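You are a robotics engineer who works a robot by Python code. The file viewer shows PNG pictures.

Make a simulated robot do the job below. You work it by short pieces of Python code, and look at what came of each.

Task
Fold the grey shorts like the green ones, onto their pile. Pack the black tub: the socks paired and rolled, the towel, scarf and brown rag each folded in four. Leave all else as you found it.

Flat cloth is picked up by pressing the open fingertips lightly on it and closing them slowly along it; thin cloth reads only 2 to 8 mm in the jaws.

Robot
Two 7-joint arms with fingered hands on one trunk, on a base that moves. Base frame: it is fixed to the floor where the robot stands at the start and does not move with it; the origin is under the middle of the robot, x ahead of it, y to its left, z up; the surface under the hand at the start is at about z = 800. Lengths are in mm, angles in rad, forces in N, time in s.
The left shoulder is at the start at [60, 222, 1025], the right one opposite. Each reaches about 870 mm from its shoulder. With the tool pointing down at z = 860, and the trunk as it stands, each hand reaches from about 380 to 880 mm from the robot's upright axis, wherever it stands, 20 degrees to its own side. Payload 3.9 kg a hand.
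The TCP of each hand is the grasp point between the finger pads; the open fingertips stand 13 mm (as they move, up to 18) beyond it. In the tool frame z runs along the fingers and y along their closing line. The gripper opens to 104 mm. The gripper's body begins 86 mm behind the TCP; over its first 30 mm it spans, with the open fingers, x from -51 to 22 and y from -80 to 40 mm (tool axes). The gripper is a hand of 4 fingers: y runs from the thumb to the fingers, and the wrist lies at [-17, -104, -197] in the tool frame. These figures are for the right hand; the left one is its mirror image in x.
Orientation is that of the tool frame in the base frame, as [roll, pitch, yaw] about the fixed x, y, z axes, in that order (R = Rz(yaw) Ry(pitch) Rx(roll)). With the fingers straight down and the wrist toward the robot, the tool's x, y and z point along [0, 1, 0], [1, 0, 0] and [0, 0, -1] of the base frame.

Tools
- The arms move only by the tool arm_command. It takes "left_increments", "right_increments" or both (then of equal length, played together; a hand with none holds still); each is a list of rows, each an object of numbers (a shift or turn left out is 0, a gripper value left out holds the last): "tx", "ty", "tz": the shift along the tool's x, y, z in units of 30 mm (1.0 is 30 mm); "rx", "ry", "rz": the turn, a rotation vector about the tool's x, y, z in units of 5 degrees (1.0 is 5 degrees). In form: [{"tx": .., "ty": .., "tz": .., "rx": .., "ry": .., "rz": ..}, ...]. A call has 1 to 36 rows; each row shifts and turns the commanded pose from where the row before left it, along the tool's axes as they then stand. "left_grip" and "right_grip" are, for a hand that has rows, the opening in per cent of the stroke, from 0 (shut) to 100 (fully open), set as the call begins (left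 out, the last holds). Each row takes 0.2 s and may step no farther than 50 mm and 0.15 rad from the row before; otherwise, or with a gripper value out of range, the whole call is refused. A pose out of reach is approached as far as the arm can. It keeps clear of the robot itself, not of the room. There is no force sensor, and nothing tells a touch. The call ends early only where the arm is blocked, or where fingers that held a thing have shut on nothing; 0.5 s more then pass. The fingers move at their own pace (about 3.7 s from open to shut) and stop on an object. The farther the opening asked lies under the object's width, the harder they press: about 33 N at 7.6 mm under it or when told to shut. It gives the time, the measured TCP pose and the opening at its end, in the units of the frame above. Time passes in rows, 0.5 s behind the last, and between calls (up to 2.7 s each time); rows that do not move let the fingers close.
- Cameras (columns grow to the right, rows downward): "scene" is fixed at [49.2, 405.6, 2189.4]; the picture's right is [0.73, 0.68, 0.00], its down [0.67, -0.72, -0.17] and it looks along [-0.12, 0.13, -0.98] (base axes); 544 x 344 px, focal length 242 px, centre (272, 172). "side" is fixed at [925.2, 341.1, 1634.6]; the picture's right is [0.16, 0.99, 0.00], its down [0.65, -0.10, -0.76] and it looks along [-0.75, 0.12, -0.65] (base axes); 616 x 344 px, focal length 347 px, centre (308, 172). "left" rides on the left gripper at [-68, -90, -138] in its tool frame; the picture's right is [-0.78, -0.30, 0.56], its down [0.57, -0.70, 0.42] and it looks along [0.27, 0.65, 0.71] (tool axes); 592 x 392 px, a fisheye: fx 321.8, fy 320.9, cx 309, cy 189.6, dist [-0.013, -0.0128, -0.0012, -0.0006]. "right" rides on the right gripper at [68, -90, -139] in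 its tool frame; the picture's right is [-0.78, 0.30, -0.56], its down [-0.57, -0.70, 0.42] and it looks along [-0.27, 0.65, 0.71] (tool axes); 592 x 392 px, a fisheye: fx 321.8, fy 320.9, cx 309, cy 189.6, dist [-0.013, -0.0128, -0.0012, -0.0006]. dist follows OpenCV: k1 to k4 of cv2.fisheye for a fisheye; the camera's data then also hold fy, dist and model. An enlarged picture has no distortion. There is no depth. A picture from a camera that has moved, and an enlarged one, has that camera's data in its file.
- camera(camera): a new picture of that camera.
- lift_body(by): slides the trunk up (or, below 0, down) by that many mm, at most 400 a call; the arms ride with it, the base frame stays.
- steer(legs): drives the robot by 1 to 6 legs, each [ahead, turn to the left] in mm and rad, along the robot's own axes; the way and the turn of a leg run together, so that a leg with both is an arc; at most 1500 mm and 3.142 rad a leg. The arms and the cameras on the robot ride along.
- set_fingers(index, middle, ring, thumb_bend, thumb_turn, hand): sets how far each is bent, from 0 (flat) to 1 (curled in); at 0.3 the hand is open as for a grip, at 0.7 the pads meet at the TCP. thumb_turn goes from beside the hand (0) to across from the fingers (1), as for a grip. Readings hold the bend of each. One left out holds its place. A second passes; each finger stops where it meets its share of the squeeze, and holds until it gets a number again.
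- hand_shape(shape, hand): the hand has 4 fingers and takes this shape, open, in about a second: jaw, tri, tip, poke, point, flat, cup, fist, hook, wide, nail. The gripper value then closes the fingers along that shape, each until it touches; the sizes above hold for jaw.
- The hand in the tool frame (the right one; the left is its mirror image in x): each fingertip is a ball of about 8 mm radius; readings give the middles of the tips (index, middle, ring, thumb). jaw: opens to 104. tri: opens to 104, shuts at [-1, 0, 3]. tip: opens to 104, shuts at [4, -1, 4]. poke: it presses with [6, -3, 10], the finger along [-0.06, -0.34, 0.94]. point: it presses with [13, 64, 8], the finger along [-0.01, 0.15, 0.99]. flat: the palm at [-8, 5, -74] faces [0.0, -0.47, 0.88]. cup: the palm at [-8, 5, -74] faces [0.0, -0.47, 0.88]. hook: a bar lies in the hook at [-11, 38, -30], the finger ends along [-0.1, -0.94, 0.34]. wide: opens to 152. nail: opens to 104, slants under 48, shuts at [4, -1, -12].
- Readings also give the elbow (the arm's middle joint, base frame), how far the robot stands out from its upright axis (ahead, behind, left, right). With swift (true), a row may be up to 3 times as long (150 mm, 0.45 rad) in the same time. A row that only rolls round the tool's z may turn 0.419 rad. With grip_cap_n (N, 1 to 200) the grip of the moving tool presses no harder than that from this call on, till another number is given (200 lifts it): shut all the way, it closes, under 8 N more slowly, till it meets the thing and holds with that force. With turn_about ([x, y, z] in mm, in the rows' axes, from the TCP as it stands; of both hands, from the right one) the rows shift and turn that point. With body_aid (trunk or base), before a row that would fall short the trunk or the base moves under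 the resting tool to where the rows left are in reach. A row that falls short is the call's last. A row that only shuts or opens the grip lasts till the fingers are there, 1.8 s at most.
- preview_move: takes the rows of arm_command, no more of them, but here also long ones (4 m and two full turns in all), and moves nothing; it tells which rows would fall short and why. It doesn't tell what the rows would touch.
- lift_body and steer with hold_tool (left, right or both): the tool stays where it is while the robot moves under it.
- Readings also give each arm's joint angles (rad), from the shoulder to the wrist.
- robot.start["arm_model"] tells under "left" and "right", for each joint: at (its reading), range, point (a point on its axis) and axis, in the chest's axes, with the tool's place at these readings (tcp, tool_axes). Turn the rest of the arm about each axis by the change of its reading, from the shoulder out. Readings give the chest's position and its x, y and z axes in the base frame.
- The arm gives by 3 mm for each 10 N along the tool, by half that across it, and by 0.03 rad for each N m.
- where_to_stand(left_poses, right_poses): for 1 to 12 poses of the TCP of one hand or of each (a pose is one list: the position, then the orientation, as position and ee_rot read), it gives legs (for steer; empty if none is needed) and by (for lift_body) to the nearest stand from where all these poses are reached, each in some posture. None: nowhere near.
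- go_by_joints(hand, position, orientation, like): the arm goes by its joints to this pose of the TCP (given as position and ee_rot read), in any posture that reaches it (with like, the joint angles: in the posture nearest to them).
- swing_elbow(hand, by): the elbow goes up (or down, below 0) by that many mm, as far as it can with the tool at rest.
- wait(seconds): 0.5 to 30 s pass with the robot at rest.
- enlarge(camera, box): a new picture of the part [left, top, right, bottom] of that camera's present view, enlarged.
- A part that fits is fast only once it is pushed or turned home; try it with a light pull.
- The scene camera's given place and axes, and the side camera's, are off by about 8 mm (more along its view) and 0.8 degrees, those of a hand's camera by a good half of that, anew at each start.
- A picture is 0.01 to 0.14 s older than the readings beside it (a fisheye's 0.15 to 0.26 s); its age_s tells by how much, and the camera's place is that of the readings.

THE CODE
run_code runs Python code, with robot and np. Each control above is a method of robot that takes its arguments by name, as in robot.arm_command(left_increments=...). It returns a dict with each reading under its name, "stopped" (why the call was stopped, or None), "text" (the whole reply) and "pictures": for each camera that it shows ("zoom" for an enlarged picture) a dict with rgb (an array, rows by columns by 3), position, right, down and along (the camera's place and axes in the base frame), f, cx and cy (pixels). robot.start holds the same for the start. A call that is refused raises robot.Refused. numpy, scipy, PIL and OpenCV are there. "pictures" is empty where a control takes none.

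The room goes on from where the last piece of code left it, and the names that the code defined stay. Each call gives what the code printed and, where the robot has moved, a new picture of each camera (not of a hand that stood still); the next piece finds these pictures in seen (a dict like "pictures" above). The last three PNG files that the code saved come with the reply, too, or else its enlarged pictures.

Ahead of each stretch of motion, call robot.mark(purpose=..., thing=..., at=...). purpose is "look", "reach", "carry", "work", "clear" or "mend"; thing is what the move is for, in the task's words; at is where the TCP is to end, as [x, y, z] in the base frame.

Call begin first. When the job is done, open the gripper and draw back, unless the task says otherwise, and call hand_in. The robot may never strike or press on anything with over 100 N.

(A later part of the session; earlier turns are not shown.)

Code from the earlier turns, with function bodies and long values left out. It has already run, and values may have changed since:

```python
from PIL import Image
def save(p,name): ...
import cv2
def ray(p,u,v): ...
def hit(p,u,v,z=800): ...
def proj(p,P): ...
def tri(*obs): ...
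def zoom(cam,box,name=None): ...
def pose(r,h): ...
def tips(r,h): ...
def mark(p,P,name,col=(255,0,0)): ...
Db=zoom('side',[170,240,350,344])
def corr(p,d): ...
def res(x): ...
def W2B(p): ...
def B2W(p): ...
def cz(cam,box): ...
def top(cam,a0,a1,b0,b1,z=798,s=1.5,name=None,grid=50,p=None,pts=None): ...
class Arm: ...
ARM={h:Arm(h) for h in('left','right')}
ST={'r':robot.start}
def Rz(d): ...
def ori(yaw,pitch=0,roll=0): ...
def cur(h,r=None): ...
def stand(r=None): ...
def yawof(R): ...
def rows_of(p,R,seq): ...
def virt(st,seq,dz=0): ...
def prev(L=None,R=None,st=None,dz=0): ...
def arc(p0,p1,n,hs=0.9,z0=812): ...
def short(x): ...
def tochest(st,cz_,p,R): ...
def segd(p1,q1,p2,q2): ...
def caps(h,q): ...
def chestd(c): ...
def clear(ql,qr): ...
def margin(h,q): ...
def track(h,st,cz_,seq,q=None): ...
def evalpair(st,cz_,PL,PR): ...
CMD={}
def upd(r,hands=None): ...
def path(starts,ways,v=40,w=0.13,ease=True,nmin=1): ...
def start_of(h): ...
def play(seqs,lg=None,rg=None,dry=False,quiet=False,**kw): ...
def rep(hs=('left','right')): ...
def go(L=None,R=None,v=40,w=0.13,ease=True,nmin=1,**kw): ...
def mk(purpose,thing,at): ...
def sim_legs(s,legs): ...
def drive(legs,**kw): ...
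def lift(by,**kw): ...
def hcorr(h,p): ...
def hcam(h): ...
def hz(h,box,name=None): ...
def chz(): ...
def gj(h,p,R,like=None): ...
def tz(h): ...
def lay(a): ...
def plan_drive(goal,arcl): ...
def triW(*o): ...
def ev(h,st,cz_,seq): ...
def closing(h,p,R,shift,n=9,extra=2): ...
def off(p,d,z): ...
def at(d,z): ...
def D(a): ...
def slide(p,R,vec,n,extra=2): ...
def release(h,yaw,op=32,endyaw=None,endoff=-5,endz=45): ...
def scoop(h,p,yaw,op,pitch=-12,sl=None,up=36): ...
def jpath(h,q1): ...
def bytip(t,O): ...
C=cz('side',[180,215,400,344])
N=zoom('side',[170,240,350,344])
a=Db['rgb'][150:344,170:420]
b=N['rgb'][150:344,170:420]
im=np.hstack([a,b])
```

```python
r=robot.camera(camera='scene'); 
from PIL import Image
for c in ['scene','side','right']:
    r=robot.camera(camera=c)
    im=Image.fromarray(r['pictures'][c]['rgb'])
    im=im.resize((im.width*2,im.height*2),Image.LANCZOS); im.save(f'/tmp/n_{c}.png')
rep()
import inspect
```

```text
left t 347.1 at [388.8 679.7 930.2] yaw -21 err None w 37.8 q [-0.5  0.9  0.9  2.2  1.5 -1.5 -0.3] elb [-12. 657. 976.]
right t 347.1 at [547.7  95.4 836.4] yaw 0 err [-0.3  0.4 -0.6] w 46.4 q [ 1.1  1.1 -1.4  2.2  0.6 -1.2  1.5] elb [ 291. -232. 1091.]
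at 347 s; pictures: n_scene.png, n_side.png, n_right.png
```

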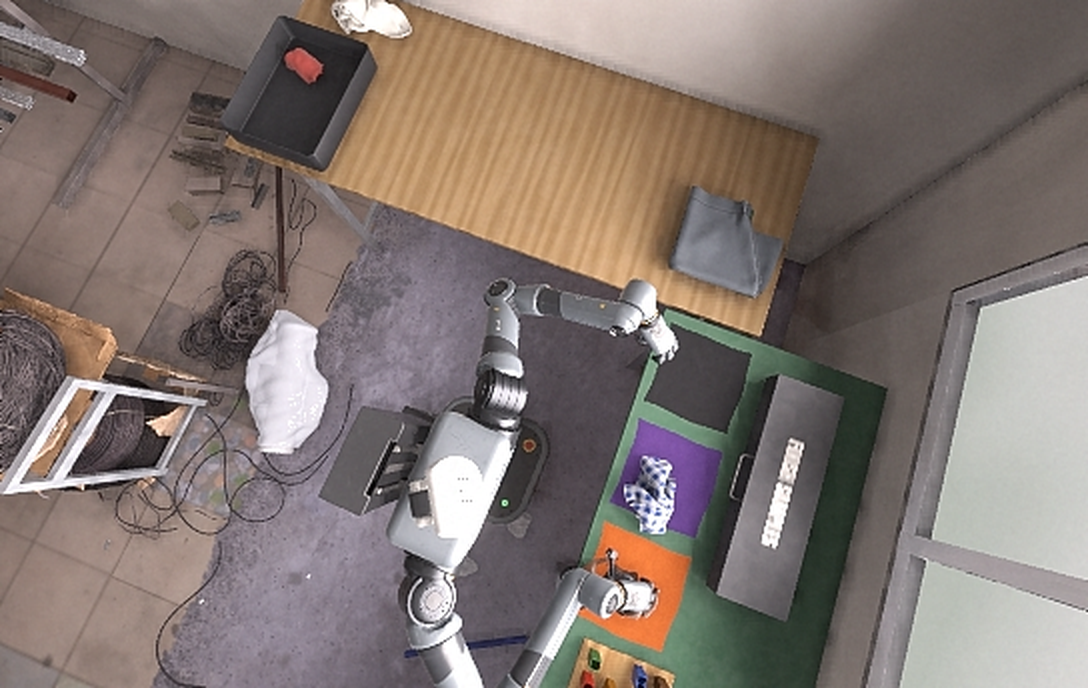

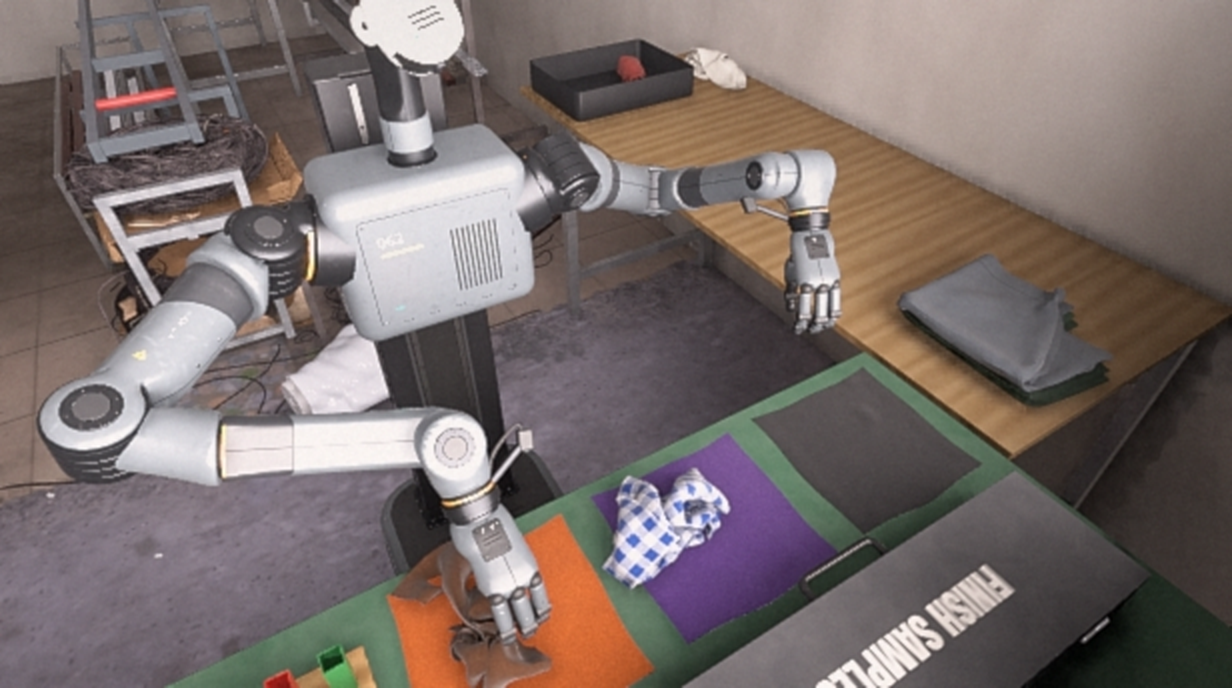

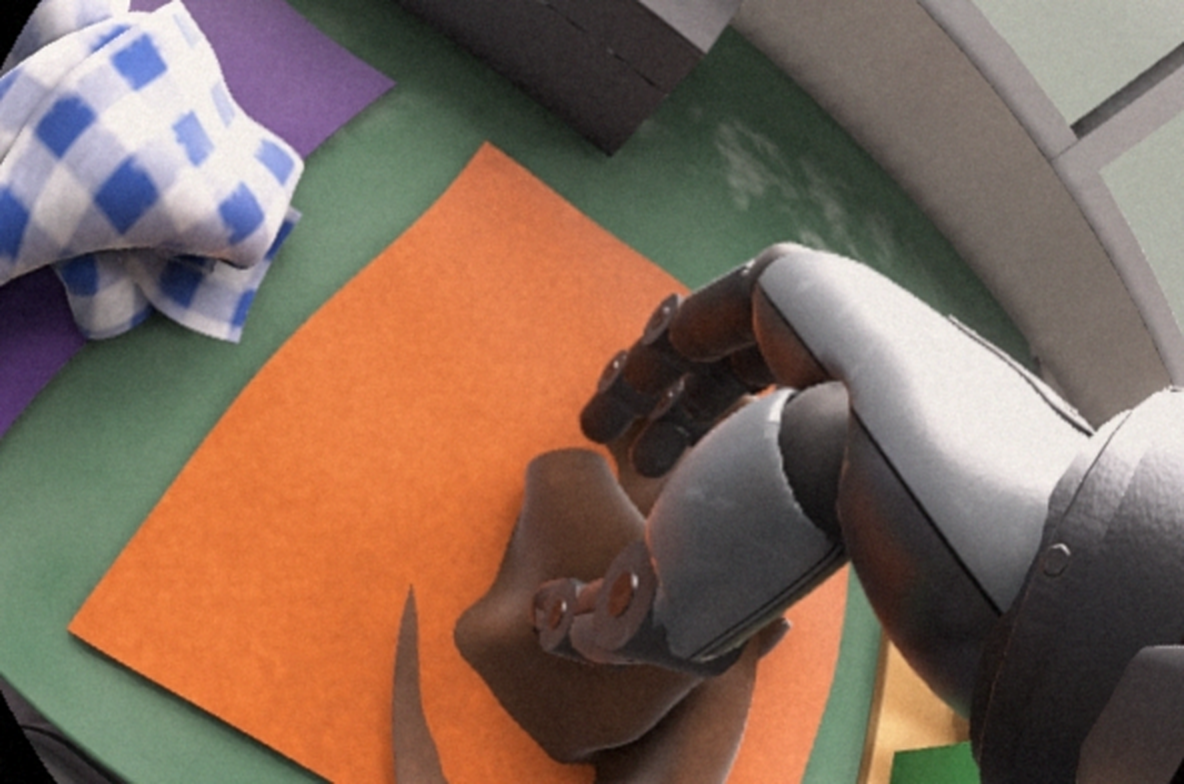

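```python
zoom('side',[285,222,385,302],'/tmp/z1.png')
zoom('side',[185,262,295,344],'/tmp/z2.png')
zoom('right',[0,0,200,200],'/tmp/z3.png')
import os; print(sorted(os.listdir('/tmp'),key=lambda f:os.path.getmtime('/tmp/'+f))[-25:])
```

```text
['n_scene.png', 'n_side.png', 'n_right.png', 'z1.png', 'z2.png', 'z3.png']
at 347 s; pictures: z1.png, z2.png, z3.png
```

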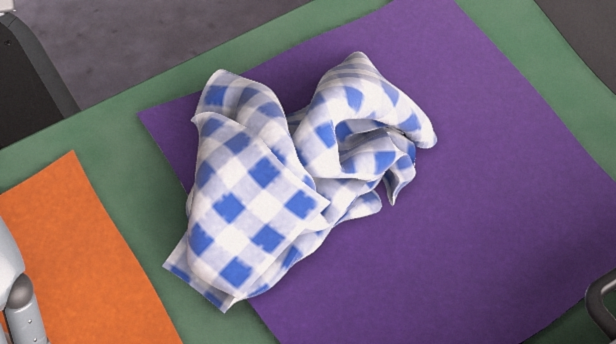

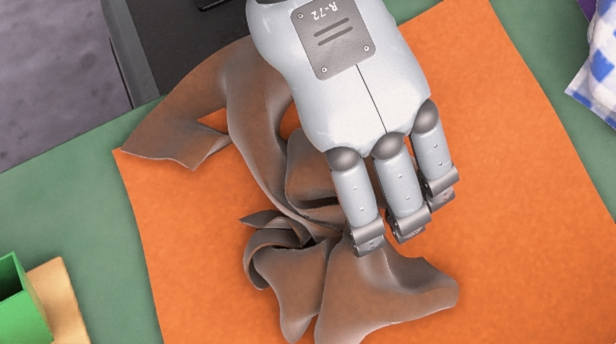

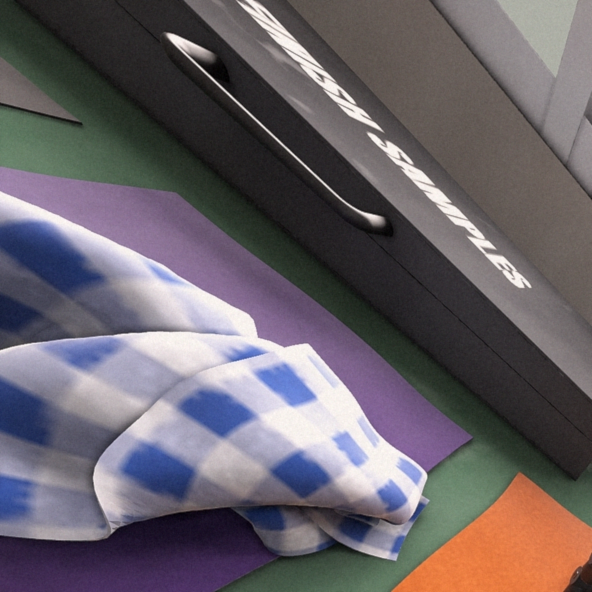

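```python
r=robot.camera(camera='left'); im=Image.fromarray(r['pictures']['left']['rgb']); im.resize((im.width*2,im.height*2),Image.LANCZOS).save('/tmp/z1.png')
zoom('scene',[155,0,215,36],'/tmp/z2.png')
zoom('side',[330,12,390,52],'/tmp/z3.png')
```

```text
at 347 s; pictures: z1.png, z2.png, z3.png
```

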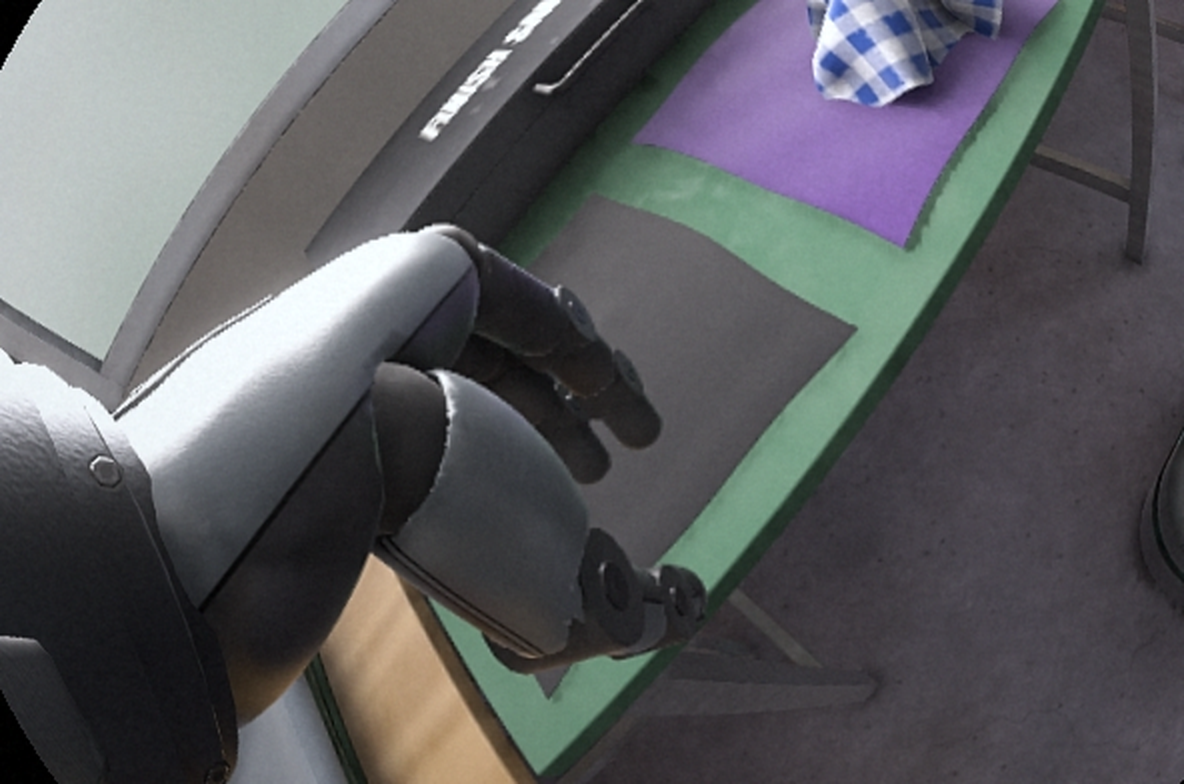

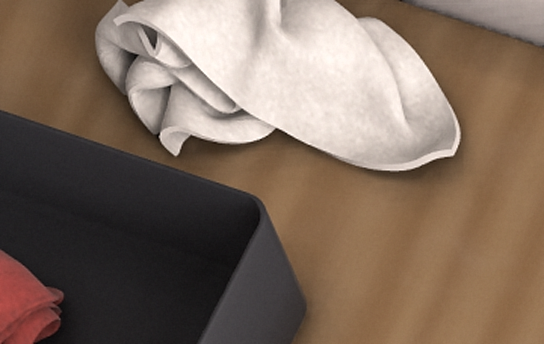

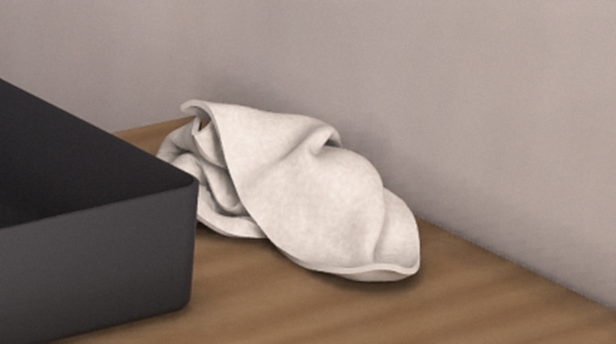

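```python
ps=cz('side',[285,222,385,302]); save(ps,'/tmp/z1.png')
pc=cz('scene',[295,220,365,275]); save(pc,'/tmp/z2.png')
pr=hz('right',[0,0,180,180],'/tmp/z3.png')
```

```text
at 347 s; pictures: z1.png, z2.png, z3.png
```

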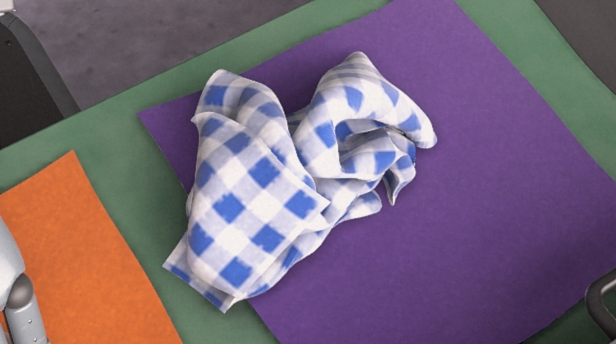

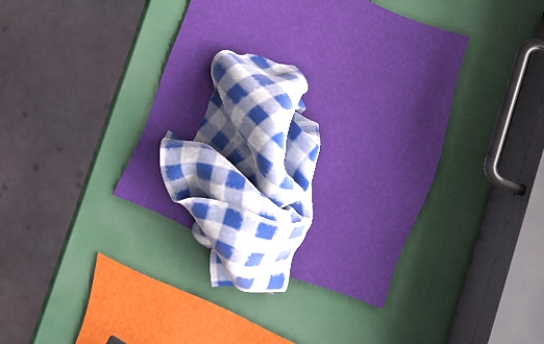

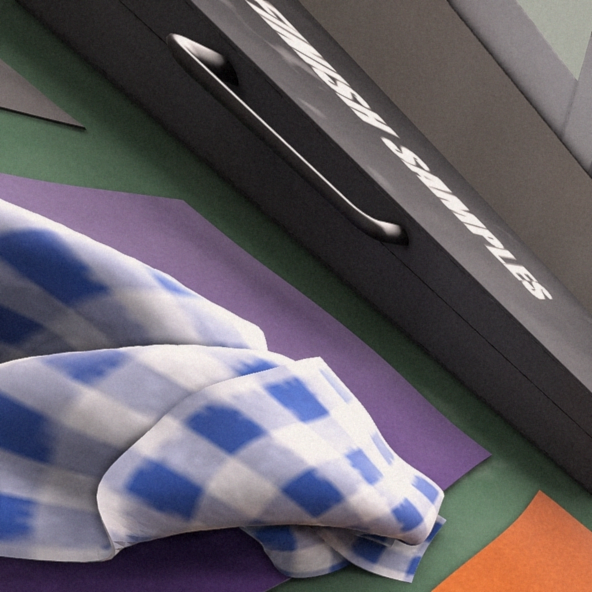

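```python
print('top corner',triW((ps,330,203),(pr,320,357)), triW((ps,330,203),(pr,320,357),(pc,297,222)))
print('bottom corner',triW((ps,163,266),(pr,412,583),(pc,212,286)))
print('bottom 2',triW((ps,225,313),(pr,446,518),(pc,288,291)))
print('near-left pt',triW((ps,220,70),(pc,165,132)))
print('pointy',triW((ps,392,205),(pc,319,124)))
pb=cz('side',[185,262,295,344]); save(pb,'/tmp/z1.png')
for uv in [(120,150),(195,168),(232,140),(165,95),(250,38),(240,220),(458,290)]:
    print(uv,B2W(hit(pb,*uv,z=805)).round())
top('side',400,700,-100,450,z=810,s=1.6,name='/tmp/z2.png');
```

```text
top corner (array([588.7, 307.3, 853.6]), [0.4, 0.4]) (array([584.8, 302.3, 855.5]), [6.4, 1.6, 7.4])
bottom corner (array([541.9, 216.9, 794.2]), [1.2, 1.8, 1.6])
bottom 2 (array([597. , 233.4, 802.4]), [4.8, 4.9, 8.6])
near-left pt (array([453.9, 321.3, 826.2]), [5.9, 5.9])
pointy (array([584.7, 373.8, 795.8]), [8.4, 8.4])
(120, 150) [440. -37. 805.]
(195, 168) [475.  -2. 805.]
(232, 140) [470.  23. 805.]
(165, 95) [418.  -2. 805.]
(250, 38) [407.  59. 805.]
(240, 220) [520.   9. 805.]
(458, 290) [623. 100. 805.]
at 347 s; pictures: z1.png, z2.png
```

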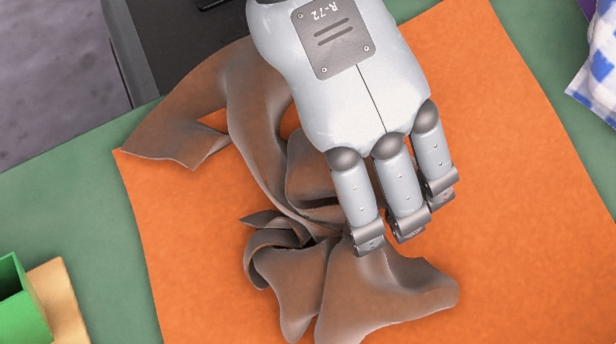

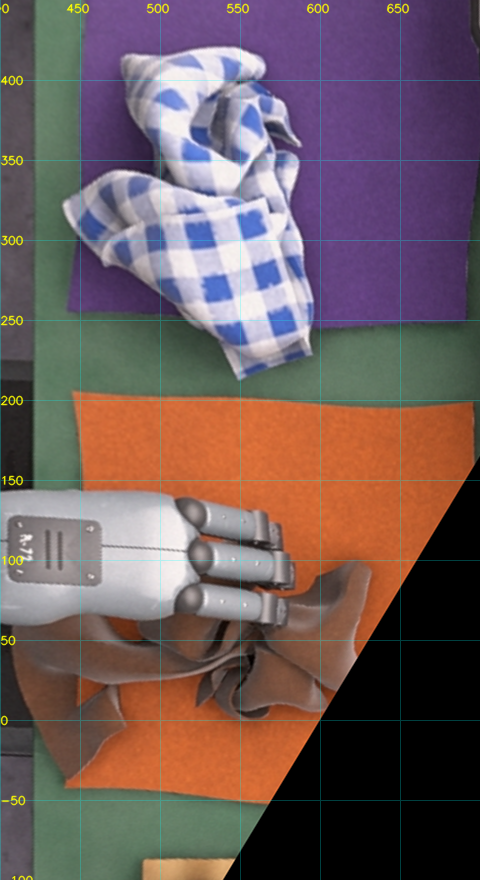

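```python
print(stand(),chz())
qL=np.array(ST['r']['left_joint angles']); qR=np.array(ST['r']['right_joint angles'])
for cz_ in (1114,1200,1280):
    for yawR in (0,-20,20):
        (q,e),=track('right',stand(),cz_,[(np.array([447,-12,811.]),ori(yawR))],q=qR); print(cz_,'R',yawR,q.round(2),round(e,1))
    (q,e),=track('left',stand(),cz_,[(np.array([575,295,858.]),ori(-45))]); print(cz_,'L',q.round(2),round(e,1))
print([ (j['range']) for j in robot.start['arm_model']['right']['joints']] if 'joints' in robot.start['arm_model']['right'] else robot.start['arm_model']['right'])
print(ST['r']['text'])
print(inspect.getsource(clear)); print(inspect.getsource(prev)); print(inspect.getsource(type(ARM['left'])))
```

```text
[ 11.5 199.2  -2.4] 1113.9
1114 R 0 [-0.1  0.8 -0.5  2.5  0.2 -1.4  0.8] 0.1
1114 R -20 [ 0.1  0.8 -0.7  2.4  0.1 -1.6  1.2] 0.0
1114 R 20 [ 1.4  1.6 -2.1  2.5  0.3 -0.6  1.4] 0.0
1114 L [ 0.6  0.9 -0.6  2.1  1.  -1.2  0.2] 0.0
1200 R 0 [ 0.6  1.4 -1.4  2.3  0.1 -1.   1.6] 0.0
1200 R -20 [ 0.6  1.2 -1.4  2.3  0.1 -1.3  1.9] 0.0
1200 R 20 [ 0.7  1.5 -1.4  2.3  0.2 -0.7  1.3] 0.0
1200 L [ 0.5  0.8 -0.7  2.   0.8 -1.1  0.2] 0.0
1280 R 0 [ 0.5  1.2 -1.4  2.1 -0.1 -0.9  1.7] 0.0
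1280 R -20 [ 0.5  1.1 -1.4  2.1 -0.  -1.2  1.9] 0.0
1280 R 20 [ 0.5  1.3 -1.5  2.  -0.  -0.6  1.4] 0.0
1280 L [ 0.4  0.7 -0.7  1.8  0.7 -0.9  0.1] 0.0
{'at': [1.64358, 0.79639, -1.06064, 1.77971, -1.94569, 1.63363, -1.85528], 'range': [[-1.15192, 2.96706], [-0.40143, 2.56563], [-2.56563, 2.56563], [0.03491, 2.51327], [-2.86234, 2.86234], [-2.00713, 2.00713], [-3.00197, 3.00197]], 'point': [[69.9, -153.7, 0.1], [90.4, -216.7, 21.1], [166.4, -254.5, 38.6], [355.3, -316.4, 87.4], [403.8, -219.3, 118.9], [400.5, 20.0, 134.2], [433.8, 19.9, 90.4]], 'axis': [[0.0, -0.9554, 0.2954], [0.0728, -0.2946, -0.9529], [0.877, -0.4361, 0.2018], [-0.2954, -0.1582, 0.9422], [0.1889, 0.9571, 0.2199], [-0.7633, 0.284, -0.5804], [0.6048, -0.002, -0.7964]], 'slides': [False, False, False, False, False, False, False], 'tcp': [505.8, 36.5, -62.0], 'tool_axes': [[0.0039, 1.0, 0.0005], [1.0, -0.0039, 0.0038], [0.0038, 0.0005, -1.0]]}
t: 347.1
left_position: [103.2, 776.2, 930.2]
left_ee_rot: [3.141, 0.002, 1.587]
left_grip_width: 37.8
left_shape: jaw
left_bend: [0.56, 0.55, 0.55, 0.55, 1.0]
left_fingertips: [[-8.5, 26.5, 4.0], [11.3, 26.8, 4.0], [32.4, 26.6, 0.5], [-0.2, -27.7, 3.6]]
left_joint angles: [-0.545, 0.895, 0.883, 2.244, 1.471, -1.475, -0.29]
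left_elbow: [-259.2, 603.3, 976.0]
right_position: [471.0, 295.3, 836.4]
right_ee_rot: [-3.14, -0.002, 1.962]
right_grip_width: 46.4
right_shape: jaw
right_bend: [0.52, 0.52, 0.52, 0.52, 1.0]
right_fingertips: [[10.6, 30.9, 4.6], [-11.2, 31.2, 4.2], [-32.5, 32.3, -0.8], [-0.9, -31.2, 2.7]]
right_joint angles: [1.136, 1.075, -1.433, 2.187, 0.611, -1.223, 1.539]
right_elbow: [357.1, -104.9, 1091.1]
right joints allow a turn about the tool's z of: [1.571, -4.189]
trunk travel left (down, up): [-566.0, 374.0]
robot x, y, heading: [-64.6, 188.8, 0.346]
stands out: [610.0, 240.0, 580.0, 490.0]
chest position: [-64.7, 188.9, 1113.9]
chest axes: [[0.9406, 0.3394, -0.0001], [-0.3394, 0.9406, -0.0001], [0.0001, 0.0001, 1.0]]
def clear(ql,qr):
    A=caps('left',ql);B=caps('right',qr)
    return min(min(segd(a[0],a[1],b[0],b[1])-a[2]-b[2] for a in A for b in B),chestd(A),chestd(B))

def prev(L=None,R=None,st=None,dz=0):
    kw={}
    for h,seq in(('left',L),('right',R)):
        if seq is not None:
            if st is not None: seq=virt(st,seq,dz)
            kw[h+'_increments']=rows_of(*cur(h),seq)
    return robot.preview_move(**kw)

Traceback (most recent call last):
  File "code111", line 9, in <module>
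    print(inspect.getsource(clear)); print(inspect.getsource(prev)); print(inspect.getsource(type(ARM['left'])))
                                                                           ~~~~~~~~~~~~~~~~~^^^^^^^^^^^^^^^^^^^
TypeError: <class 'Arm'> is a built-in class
at 347 s; pictures: none, as the robot has not moved
```

```python
mk('reach','brown rag and scarf',(447,-12,865))
lift(100)
WL=[((575,295,912),ori(-45))]; WR=[((447,-12,862),ori(0))]
x=go(L=WL,R=WR,dry=True)
if x.get('every row is in reach') is not None:
    go(L=WL,R=WR,lg=50,rg=52)
    pl=hcam('left'); pr=hcam('right')
    hz('left',[200,120,440,330],'/tmp/z1.png'); hz('right',[140,160,400,392],'/tmp/z2.png')
```

```text
chest [-64.6, 188.9, 1212.9] None
13 rows: every row is in reach
left t 351.9 at [574.8 293.7 912.7] yaw -45 err [-0.2 -1.3  0.7] w 49.5 q [ 0.5  0.8 -0.6  2.   0.9 -1.2  0.1] elb [ 245.  595. 1036.]
right t 351.9 at [447.2 -12.9 863.2] yaw -0 err [ 0.2 -0.9  1.2] w 52.3 q [ 0.8  1.5 -1.6  2.4  0.2 -1.   1.7] elb [ 179. -301. 1205.]
at 352 s; pictures: scene, right, left, side, z1.png, z2.png
```

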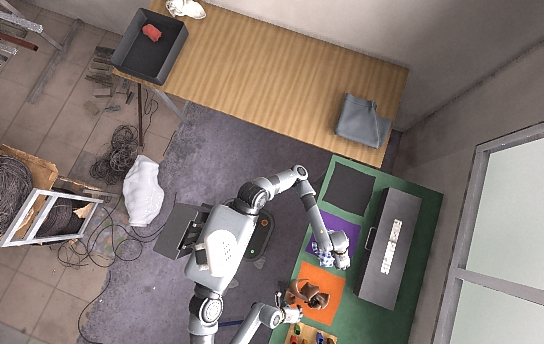

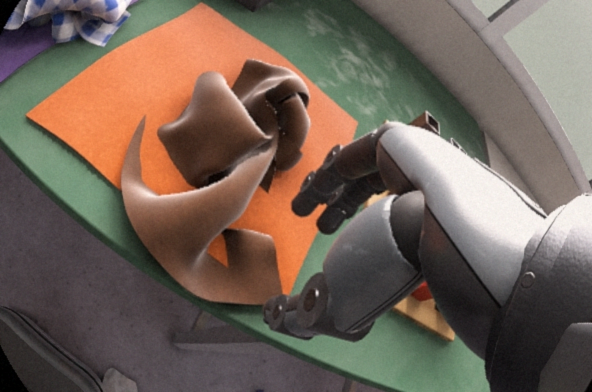

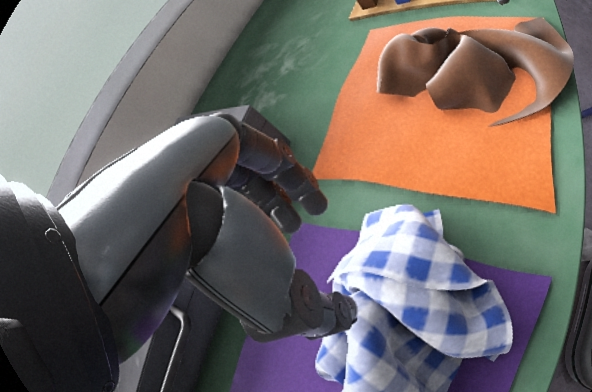

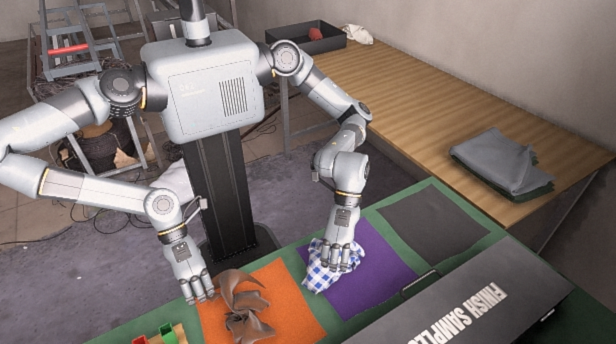

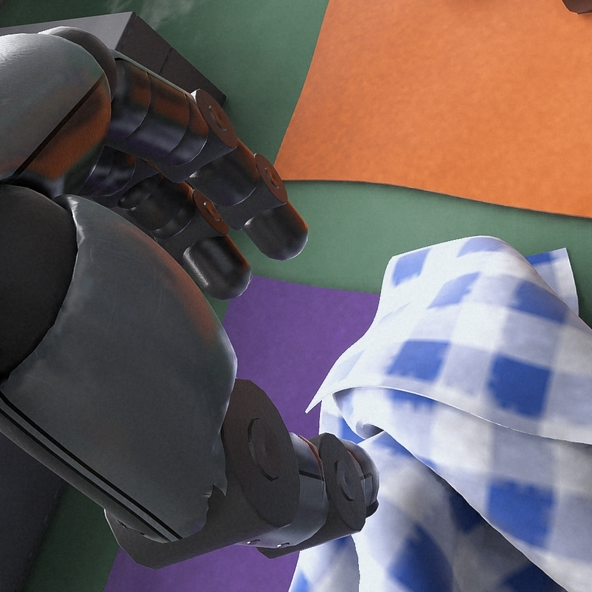

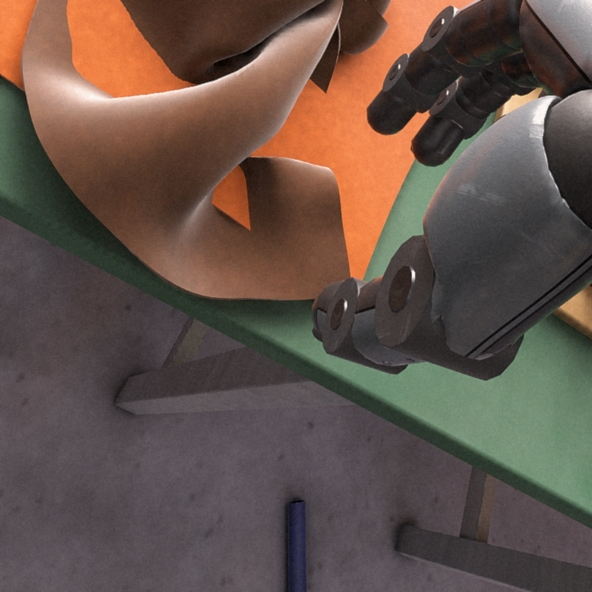

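```python
zr=hz('right',[140,160,400,392]); zl=hz('left',[200,120,440,330])
print('rag side pt',triW((zr,335,168),(pb,195,168)))
print('rag pt2',triW((zr,247,160),(pb,232,140)))
print('rag corner',triW((zr,353,290),(pb,120,150)))
print('scarf corner',triW((zl,306,413),(ps,330,203)))
zoom('side',[185,250,295,344],'/tmp/z1.png')
zoom('scene',[275,260,345,325],'/tmp/z2.png')
zoom('left',[360,0,592,150],'/tmp/z3.png')
```

```text
rag side pt (array([476.4,  -4.4, 807.9]), [2.1, 2.1])
rag pt2 (array([463.8,  24.6, 795.5]), [0.6, 0.6])
rag corner (array([437.8, -37.3, 800.9]), [0.2, 0.2])
scarf corner (array([590.9, 307.5, 857.7]), [1.5, 1.5])
at 352 s; pictures: z1.png, z2.png, z3.png
```

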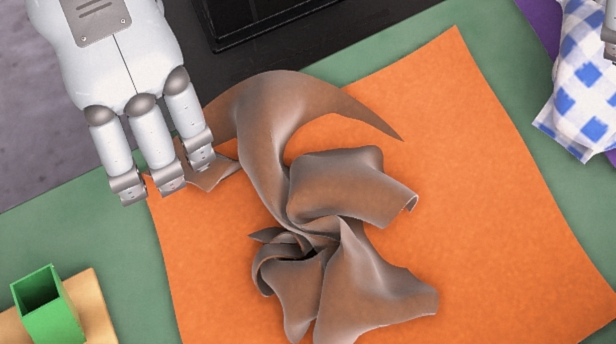

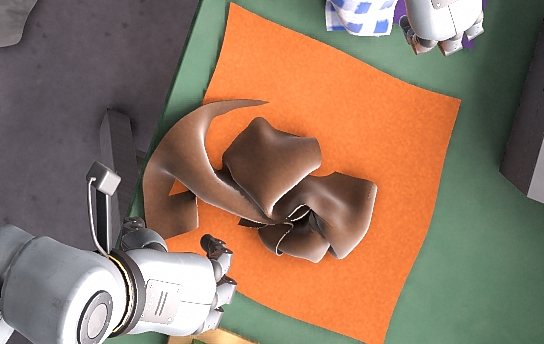

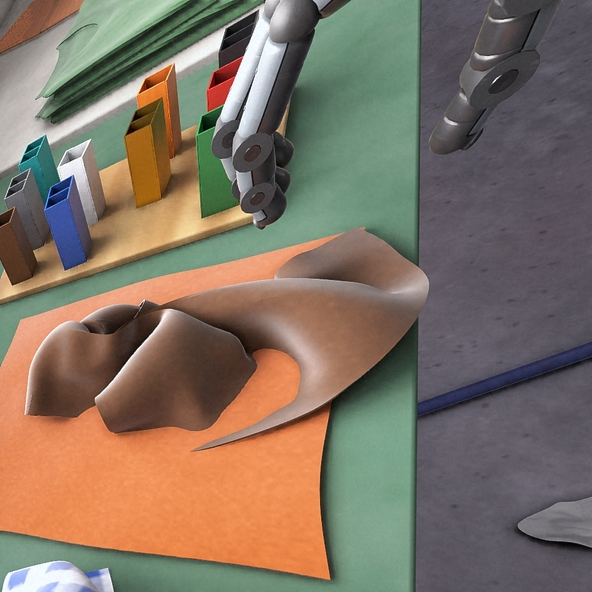

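```python
mk('reach','brown rag and scarf',(446,-14,811))
go(L=[((578,296,859),ori(-45))],R=[((446,-14,811),ori(0))],v=18,nmin=4)
zoom('side',[170,215,390,344],'/tmp/z1.png'); hz('left',[200,120,440,330],'/tmp/z2.png'); hz('right',[140,130,400,362],'/tmp/z3.png');
```

```text
left t 353.2 at [577.1 295.5 859.9] yaw -45 err [-0.9 -0.5  0.9] w 49.5 q [ 0.4  0.8 -0.6  1.9  0.8 -1.1  0.1] elb [ 234.  588. 1022.]
right t 353.2 at [446.2 -14.2 812.5] yaw -0 err [ 0.2 -0.2  1.5] w 52.3 q [ 0.7  1.4 -1.6  2.3  0.1 -0.9  1.7] elb [ 184. -295. 1172.]
at 353 s; pictures: scene, right, left, side, z1.png, z2.png, z3.png
```

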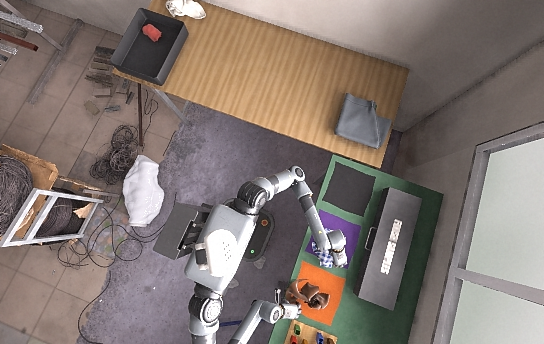

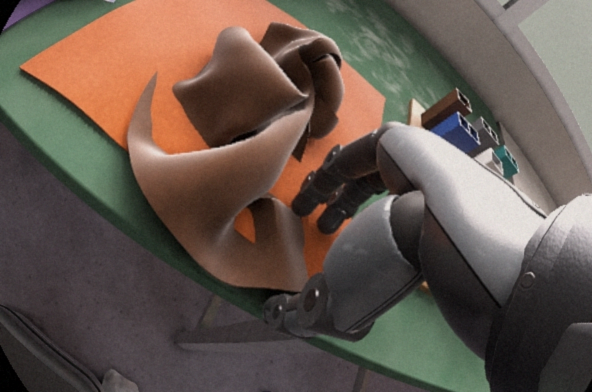

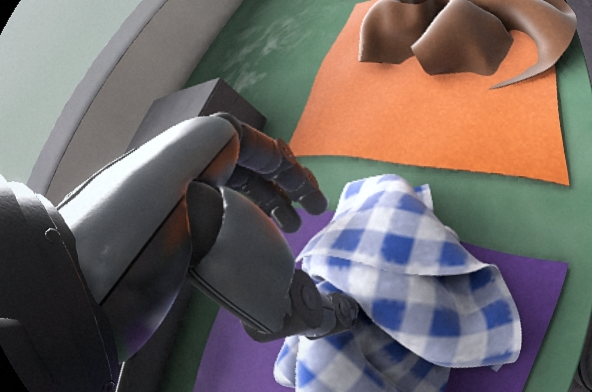

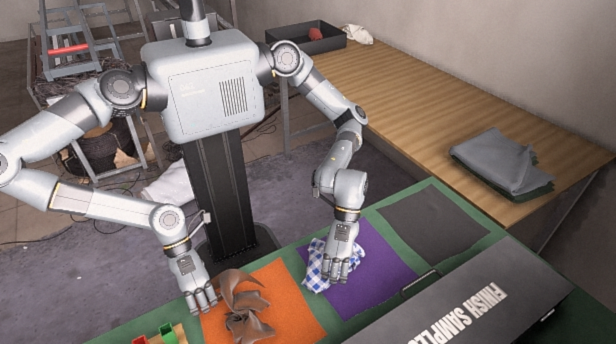

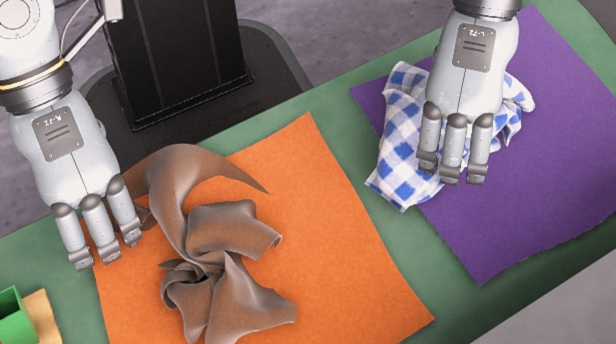

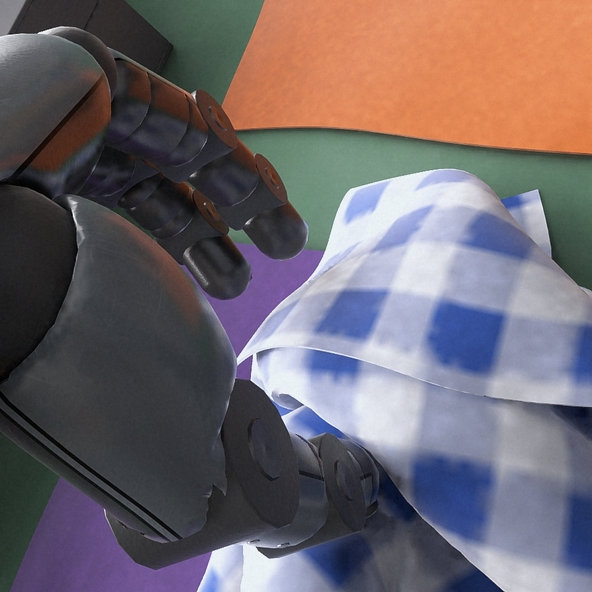

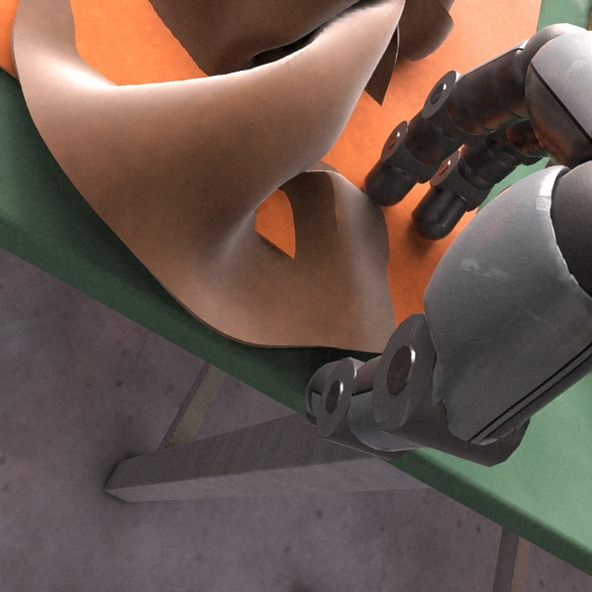

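```python
mk('reach','brown rag and scarf',(446,-14,811))
sl=slide(*CMD['left'],np.zeros(3),9,2); sr=slide(*CMD['right'],np.array([0,0,-1.]),9,2)
play({'left':sl,'right':sr},lg=0,rg=0)
zoom('side',[170,215,390,344],'/tmp/z1.png'); hz('left',[200,120,440,330],'/tmp/z2.png'); hz('right',[140,130,400,362],'/tmp/z3.png');
```

```text
left t 358.1 at [577.  295.6 860.3] yaw -45 err [-1.  -0.4  1.3] w 0.0 q [ 0.4  0.8 -0.6  1.9  0.8 -1.1  0.1] elb [ 234.  588. 1022.]
right t 358.1 at [446.6 -14.1 813. ] yaw -0 err [ 0.6 -0.1  3. ] w 0.0 q [ 0.7  1.4 -1.6  2.3  0.1 -0.9  1.7] elb [ 184. -294. 1172.]
at 358 s; pictures: scene, right, left, side, z1.png, z2.png, z3.png
```

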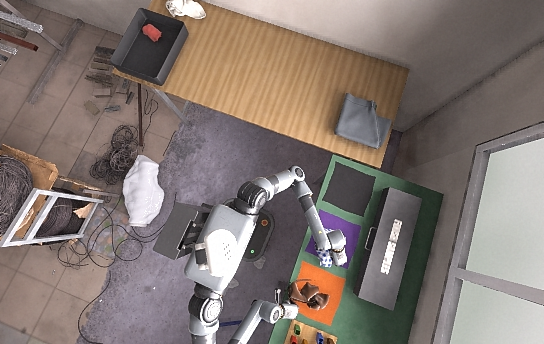

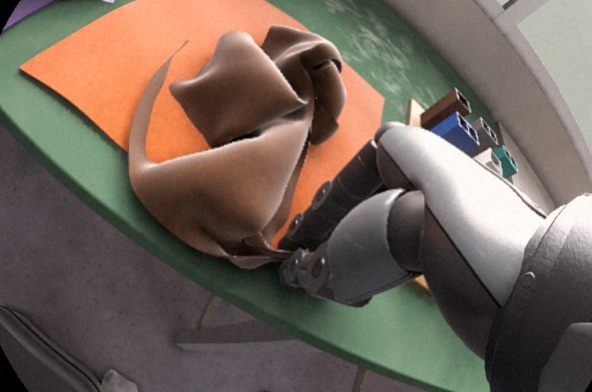

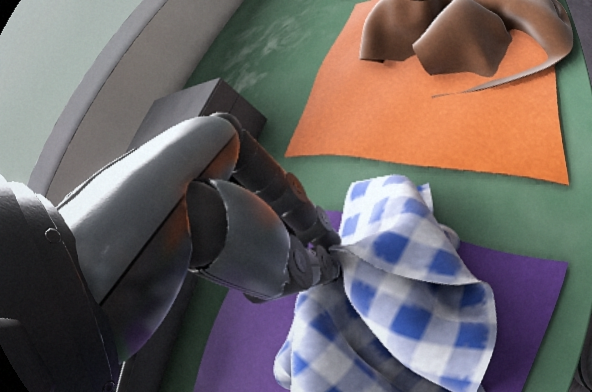

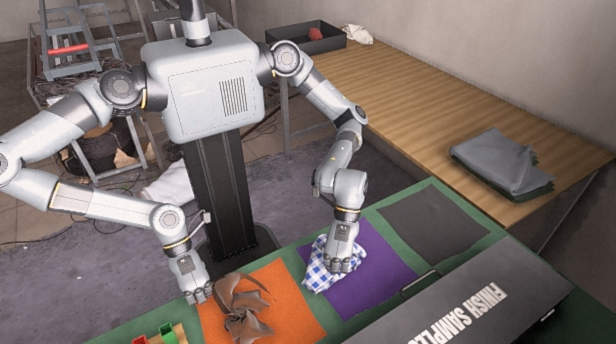

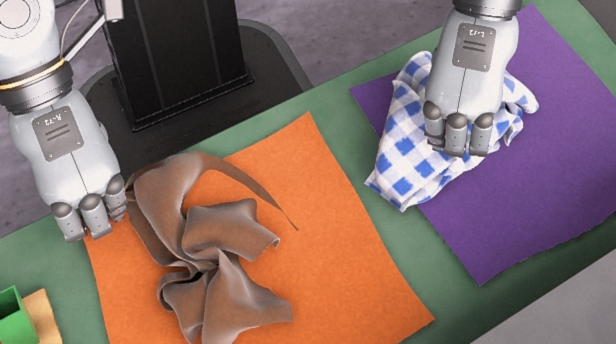

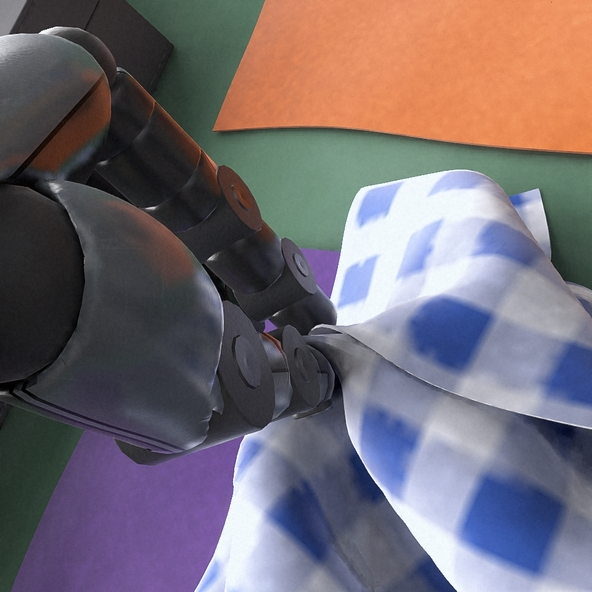

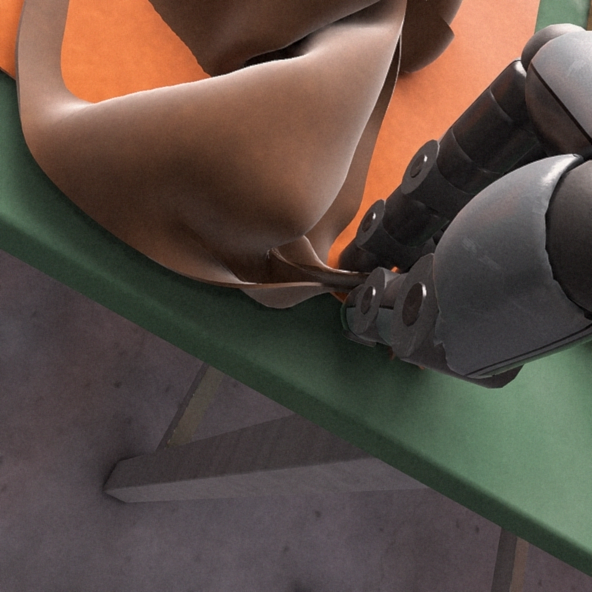

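```python
mk('carry','brown rag and scarf',(520,0,1100))
WL=[((570,305,930),ori(-42,5)),((545,370,1100),ori(-25,25))]; WR=[((465,-8,880),ori(3,3)),((520,0,1100),ori(20,25))]
x=go(L=WL,R=WR,v=30,dry=True)
if x.get('every row is in reach') is not None:
    go(L=WL,R=WR,v=30)
    zoom('side',[130,130,430,344],'/tmp/z1.png')
```

```text
12 rows: every row is in reach
left t 361.3 at [ 544.1  369.2 1101.2] yaw -25 err [-0.9 -0.8  1.2] w 0.0 q [ 0.1  0.9 -0.1  2.5  0.7 -1.2  0.5] elb [ 162.  640. 1039.]
right t 361.3 at [ 520.1   -1.1 1101.2] yaw 20 err [ 0.1 -1.1  1.2] w 0.0 q [ 2.1  1.9 -2.4  2.5  0.2 -0.5  1.5] elb [ 102. -299. 1318.]
at 362 s; pictures: scene, right, left, side, z1.png
```

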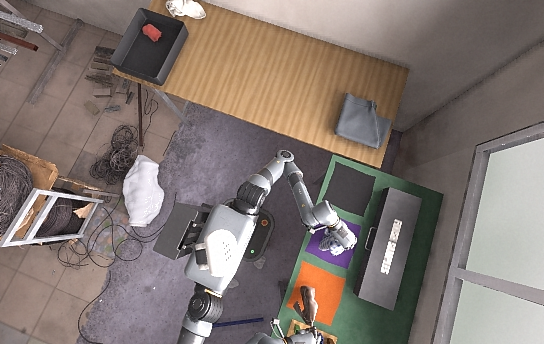

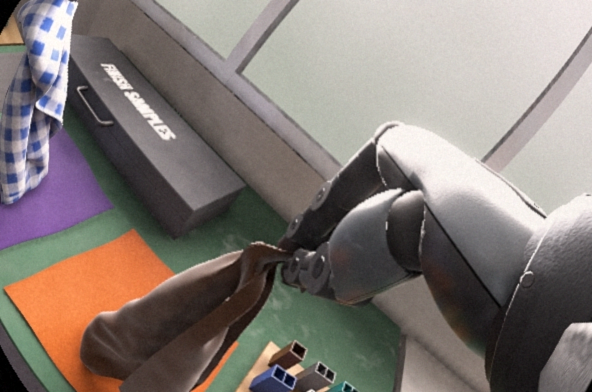

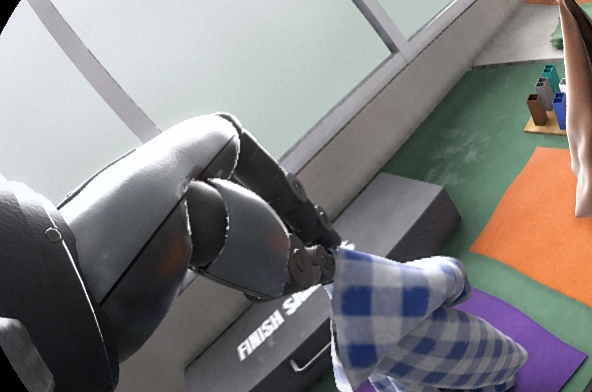

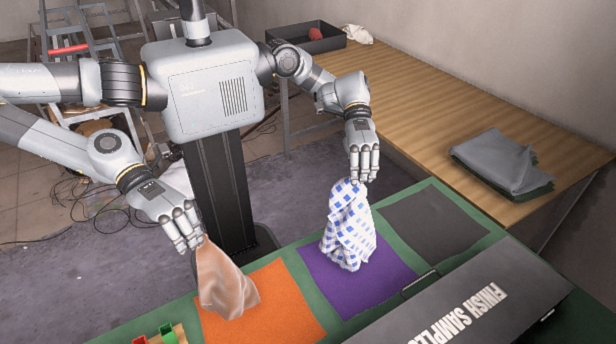

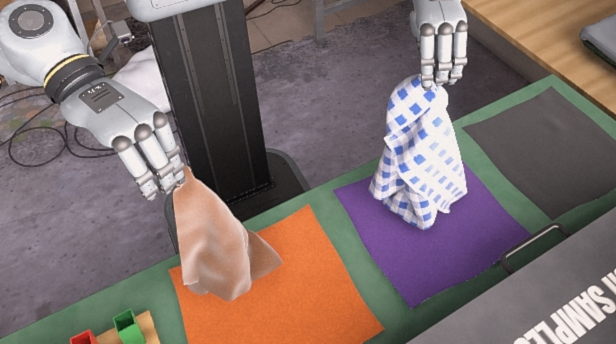

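```python
mk('carry','brown rag and scarf',(520,0,1290))
lift(190); rep()
zoom('side',[100,60,440,344],'/tmp/z1.png'); hz('right',[0,0,200,260],'/tmp/z2.png'); hz('left',[440,0,592,300],'/tmp/z3.png');
```

```text
chest [-64.1, 189.0, 1403.0] None
left t 365.4 at [ 544.2  369.6 1289.4] yaw -25 err None w 0.0 q [ 0.1  0.9 -0.1  2.5  0.7 -1.2  0.5] elb [ 163.  639. 1227.]
right t 365.4 at [ 520.    -0.9 1290.7] yaw 20 err None w 0.0 q [ 2.2  1.9 -2.5  2.5  0.2 -0.5  1.5] elb [ 102. -298. 1508.]
at 367 s; pictures: scene, right, left, side, z1.png, z2.png, z3.png
```

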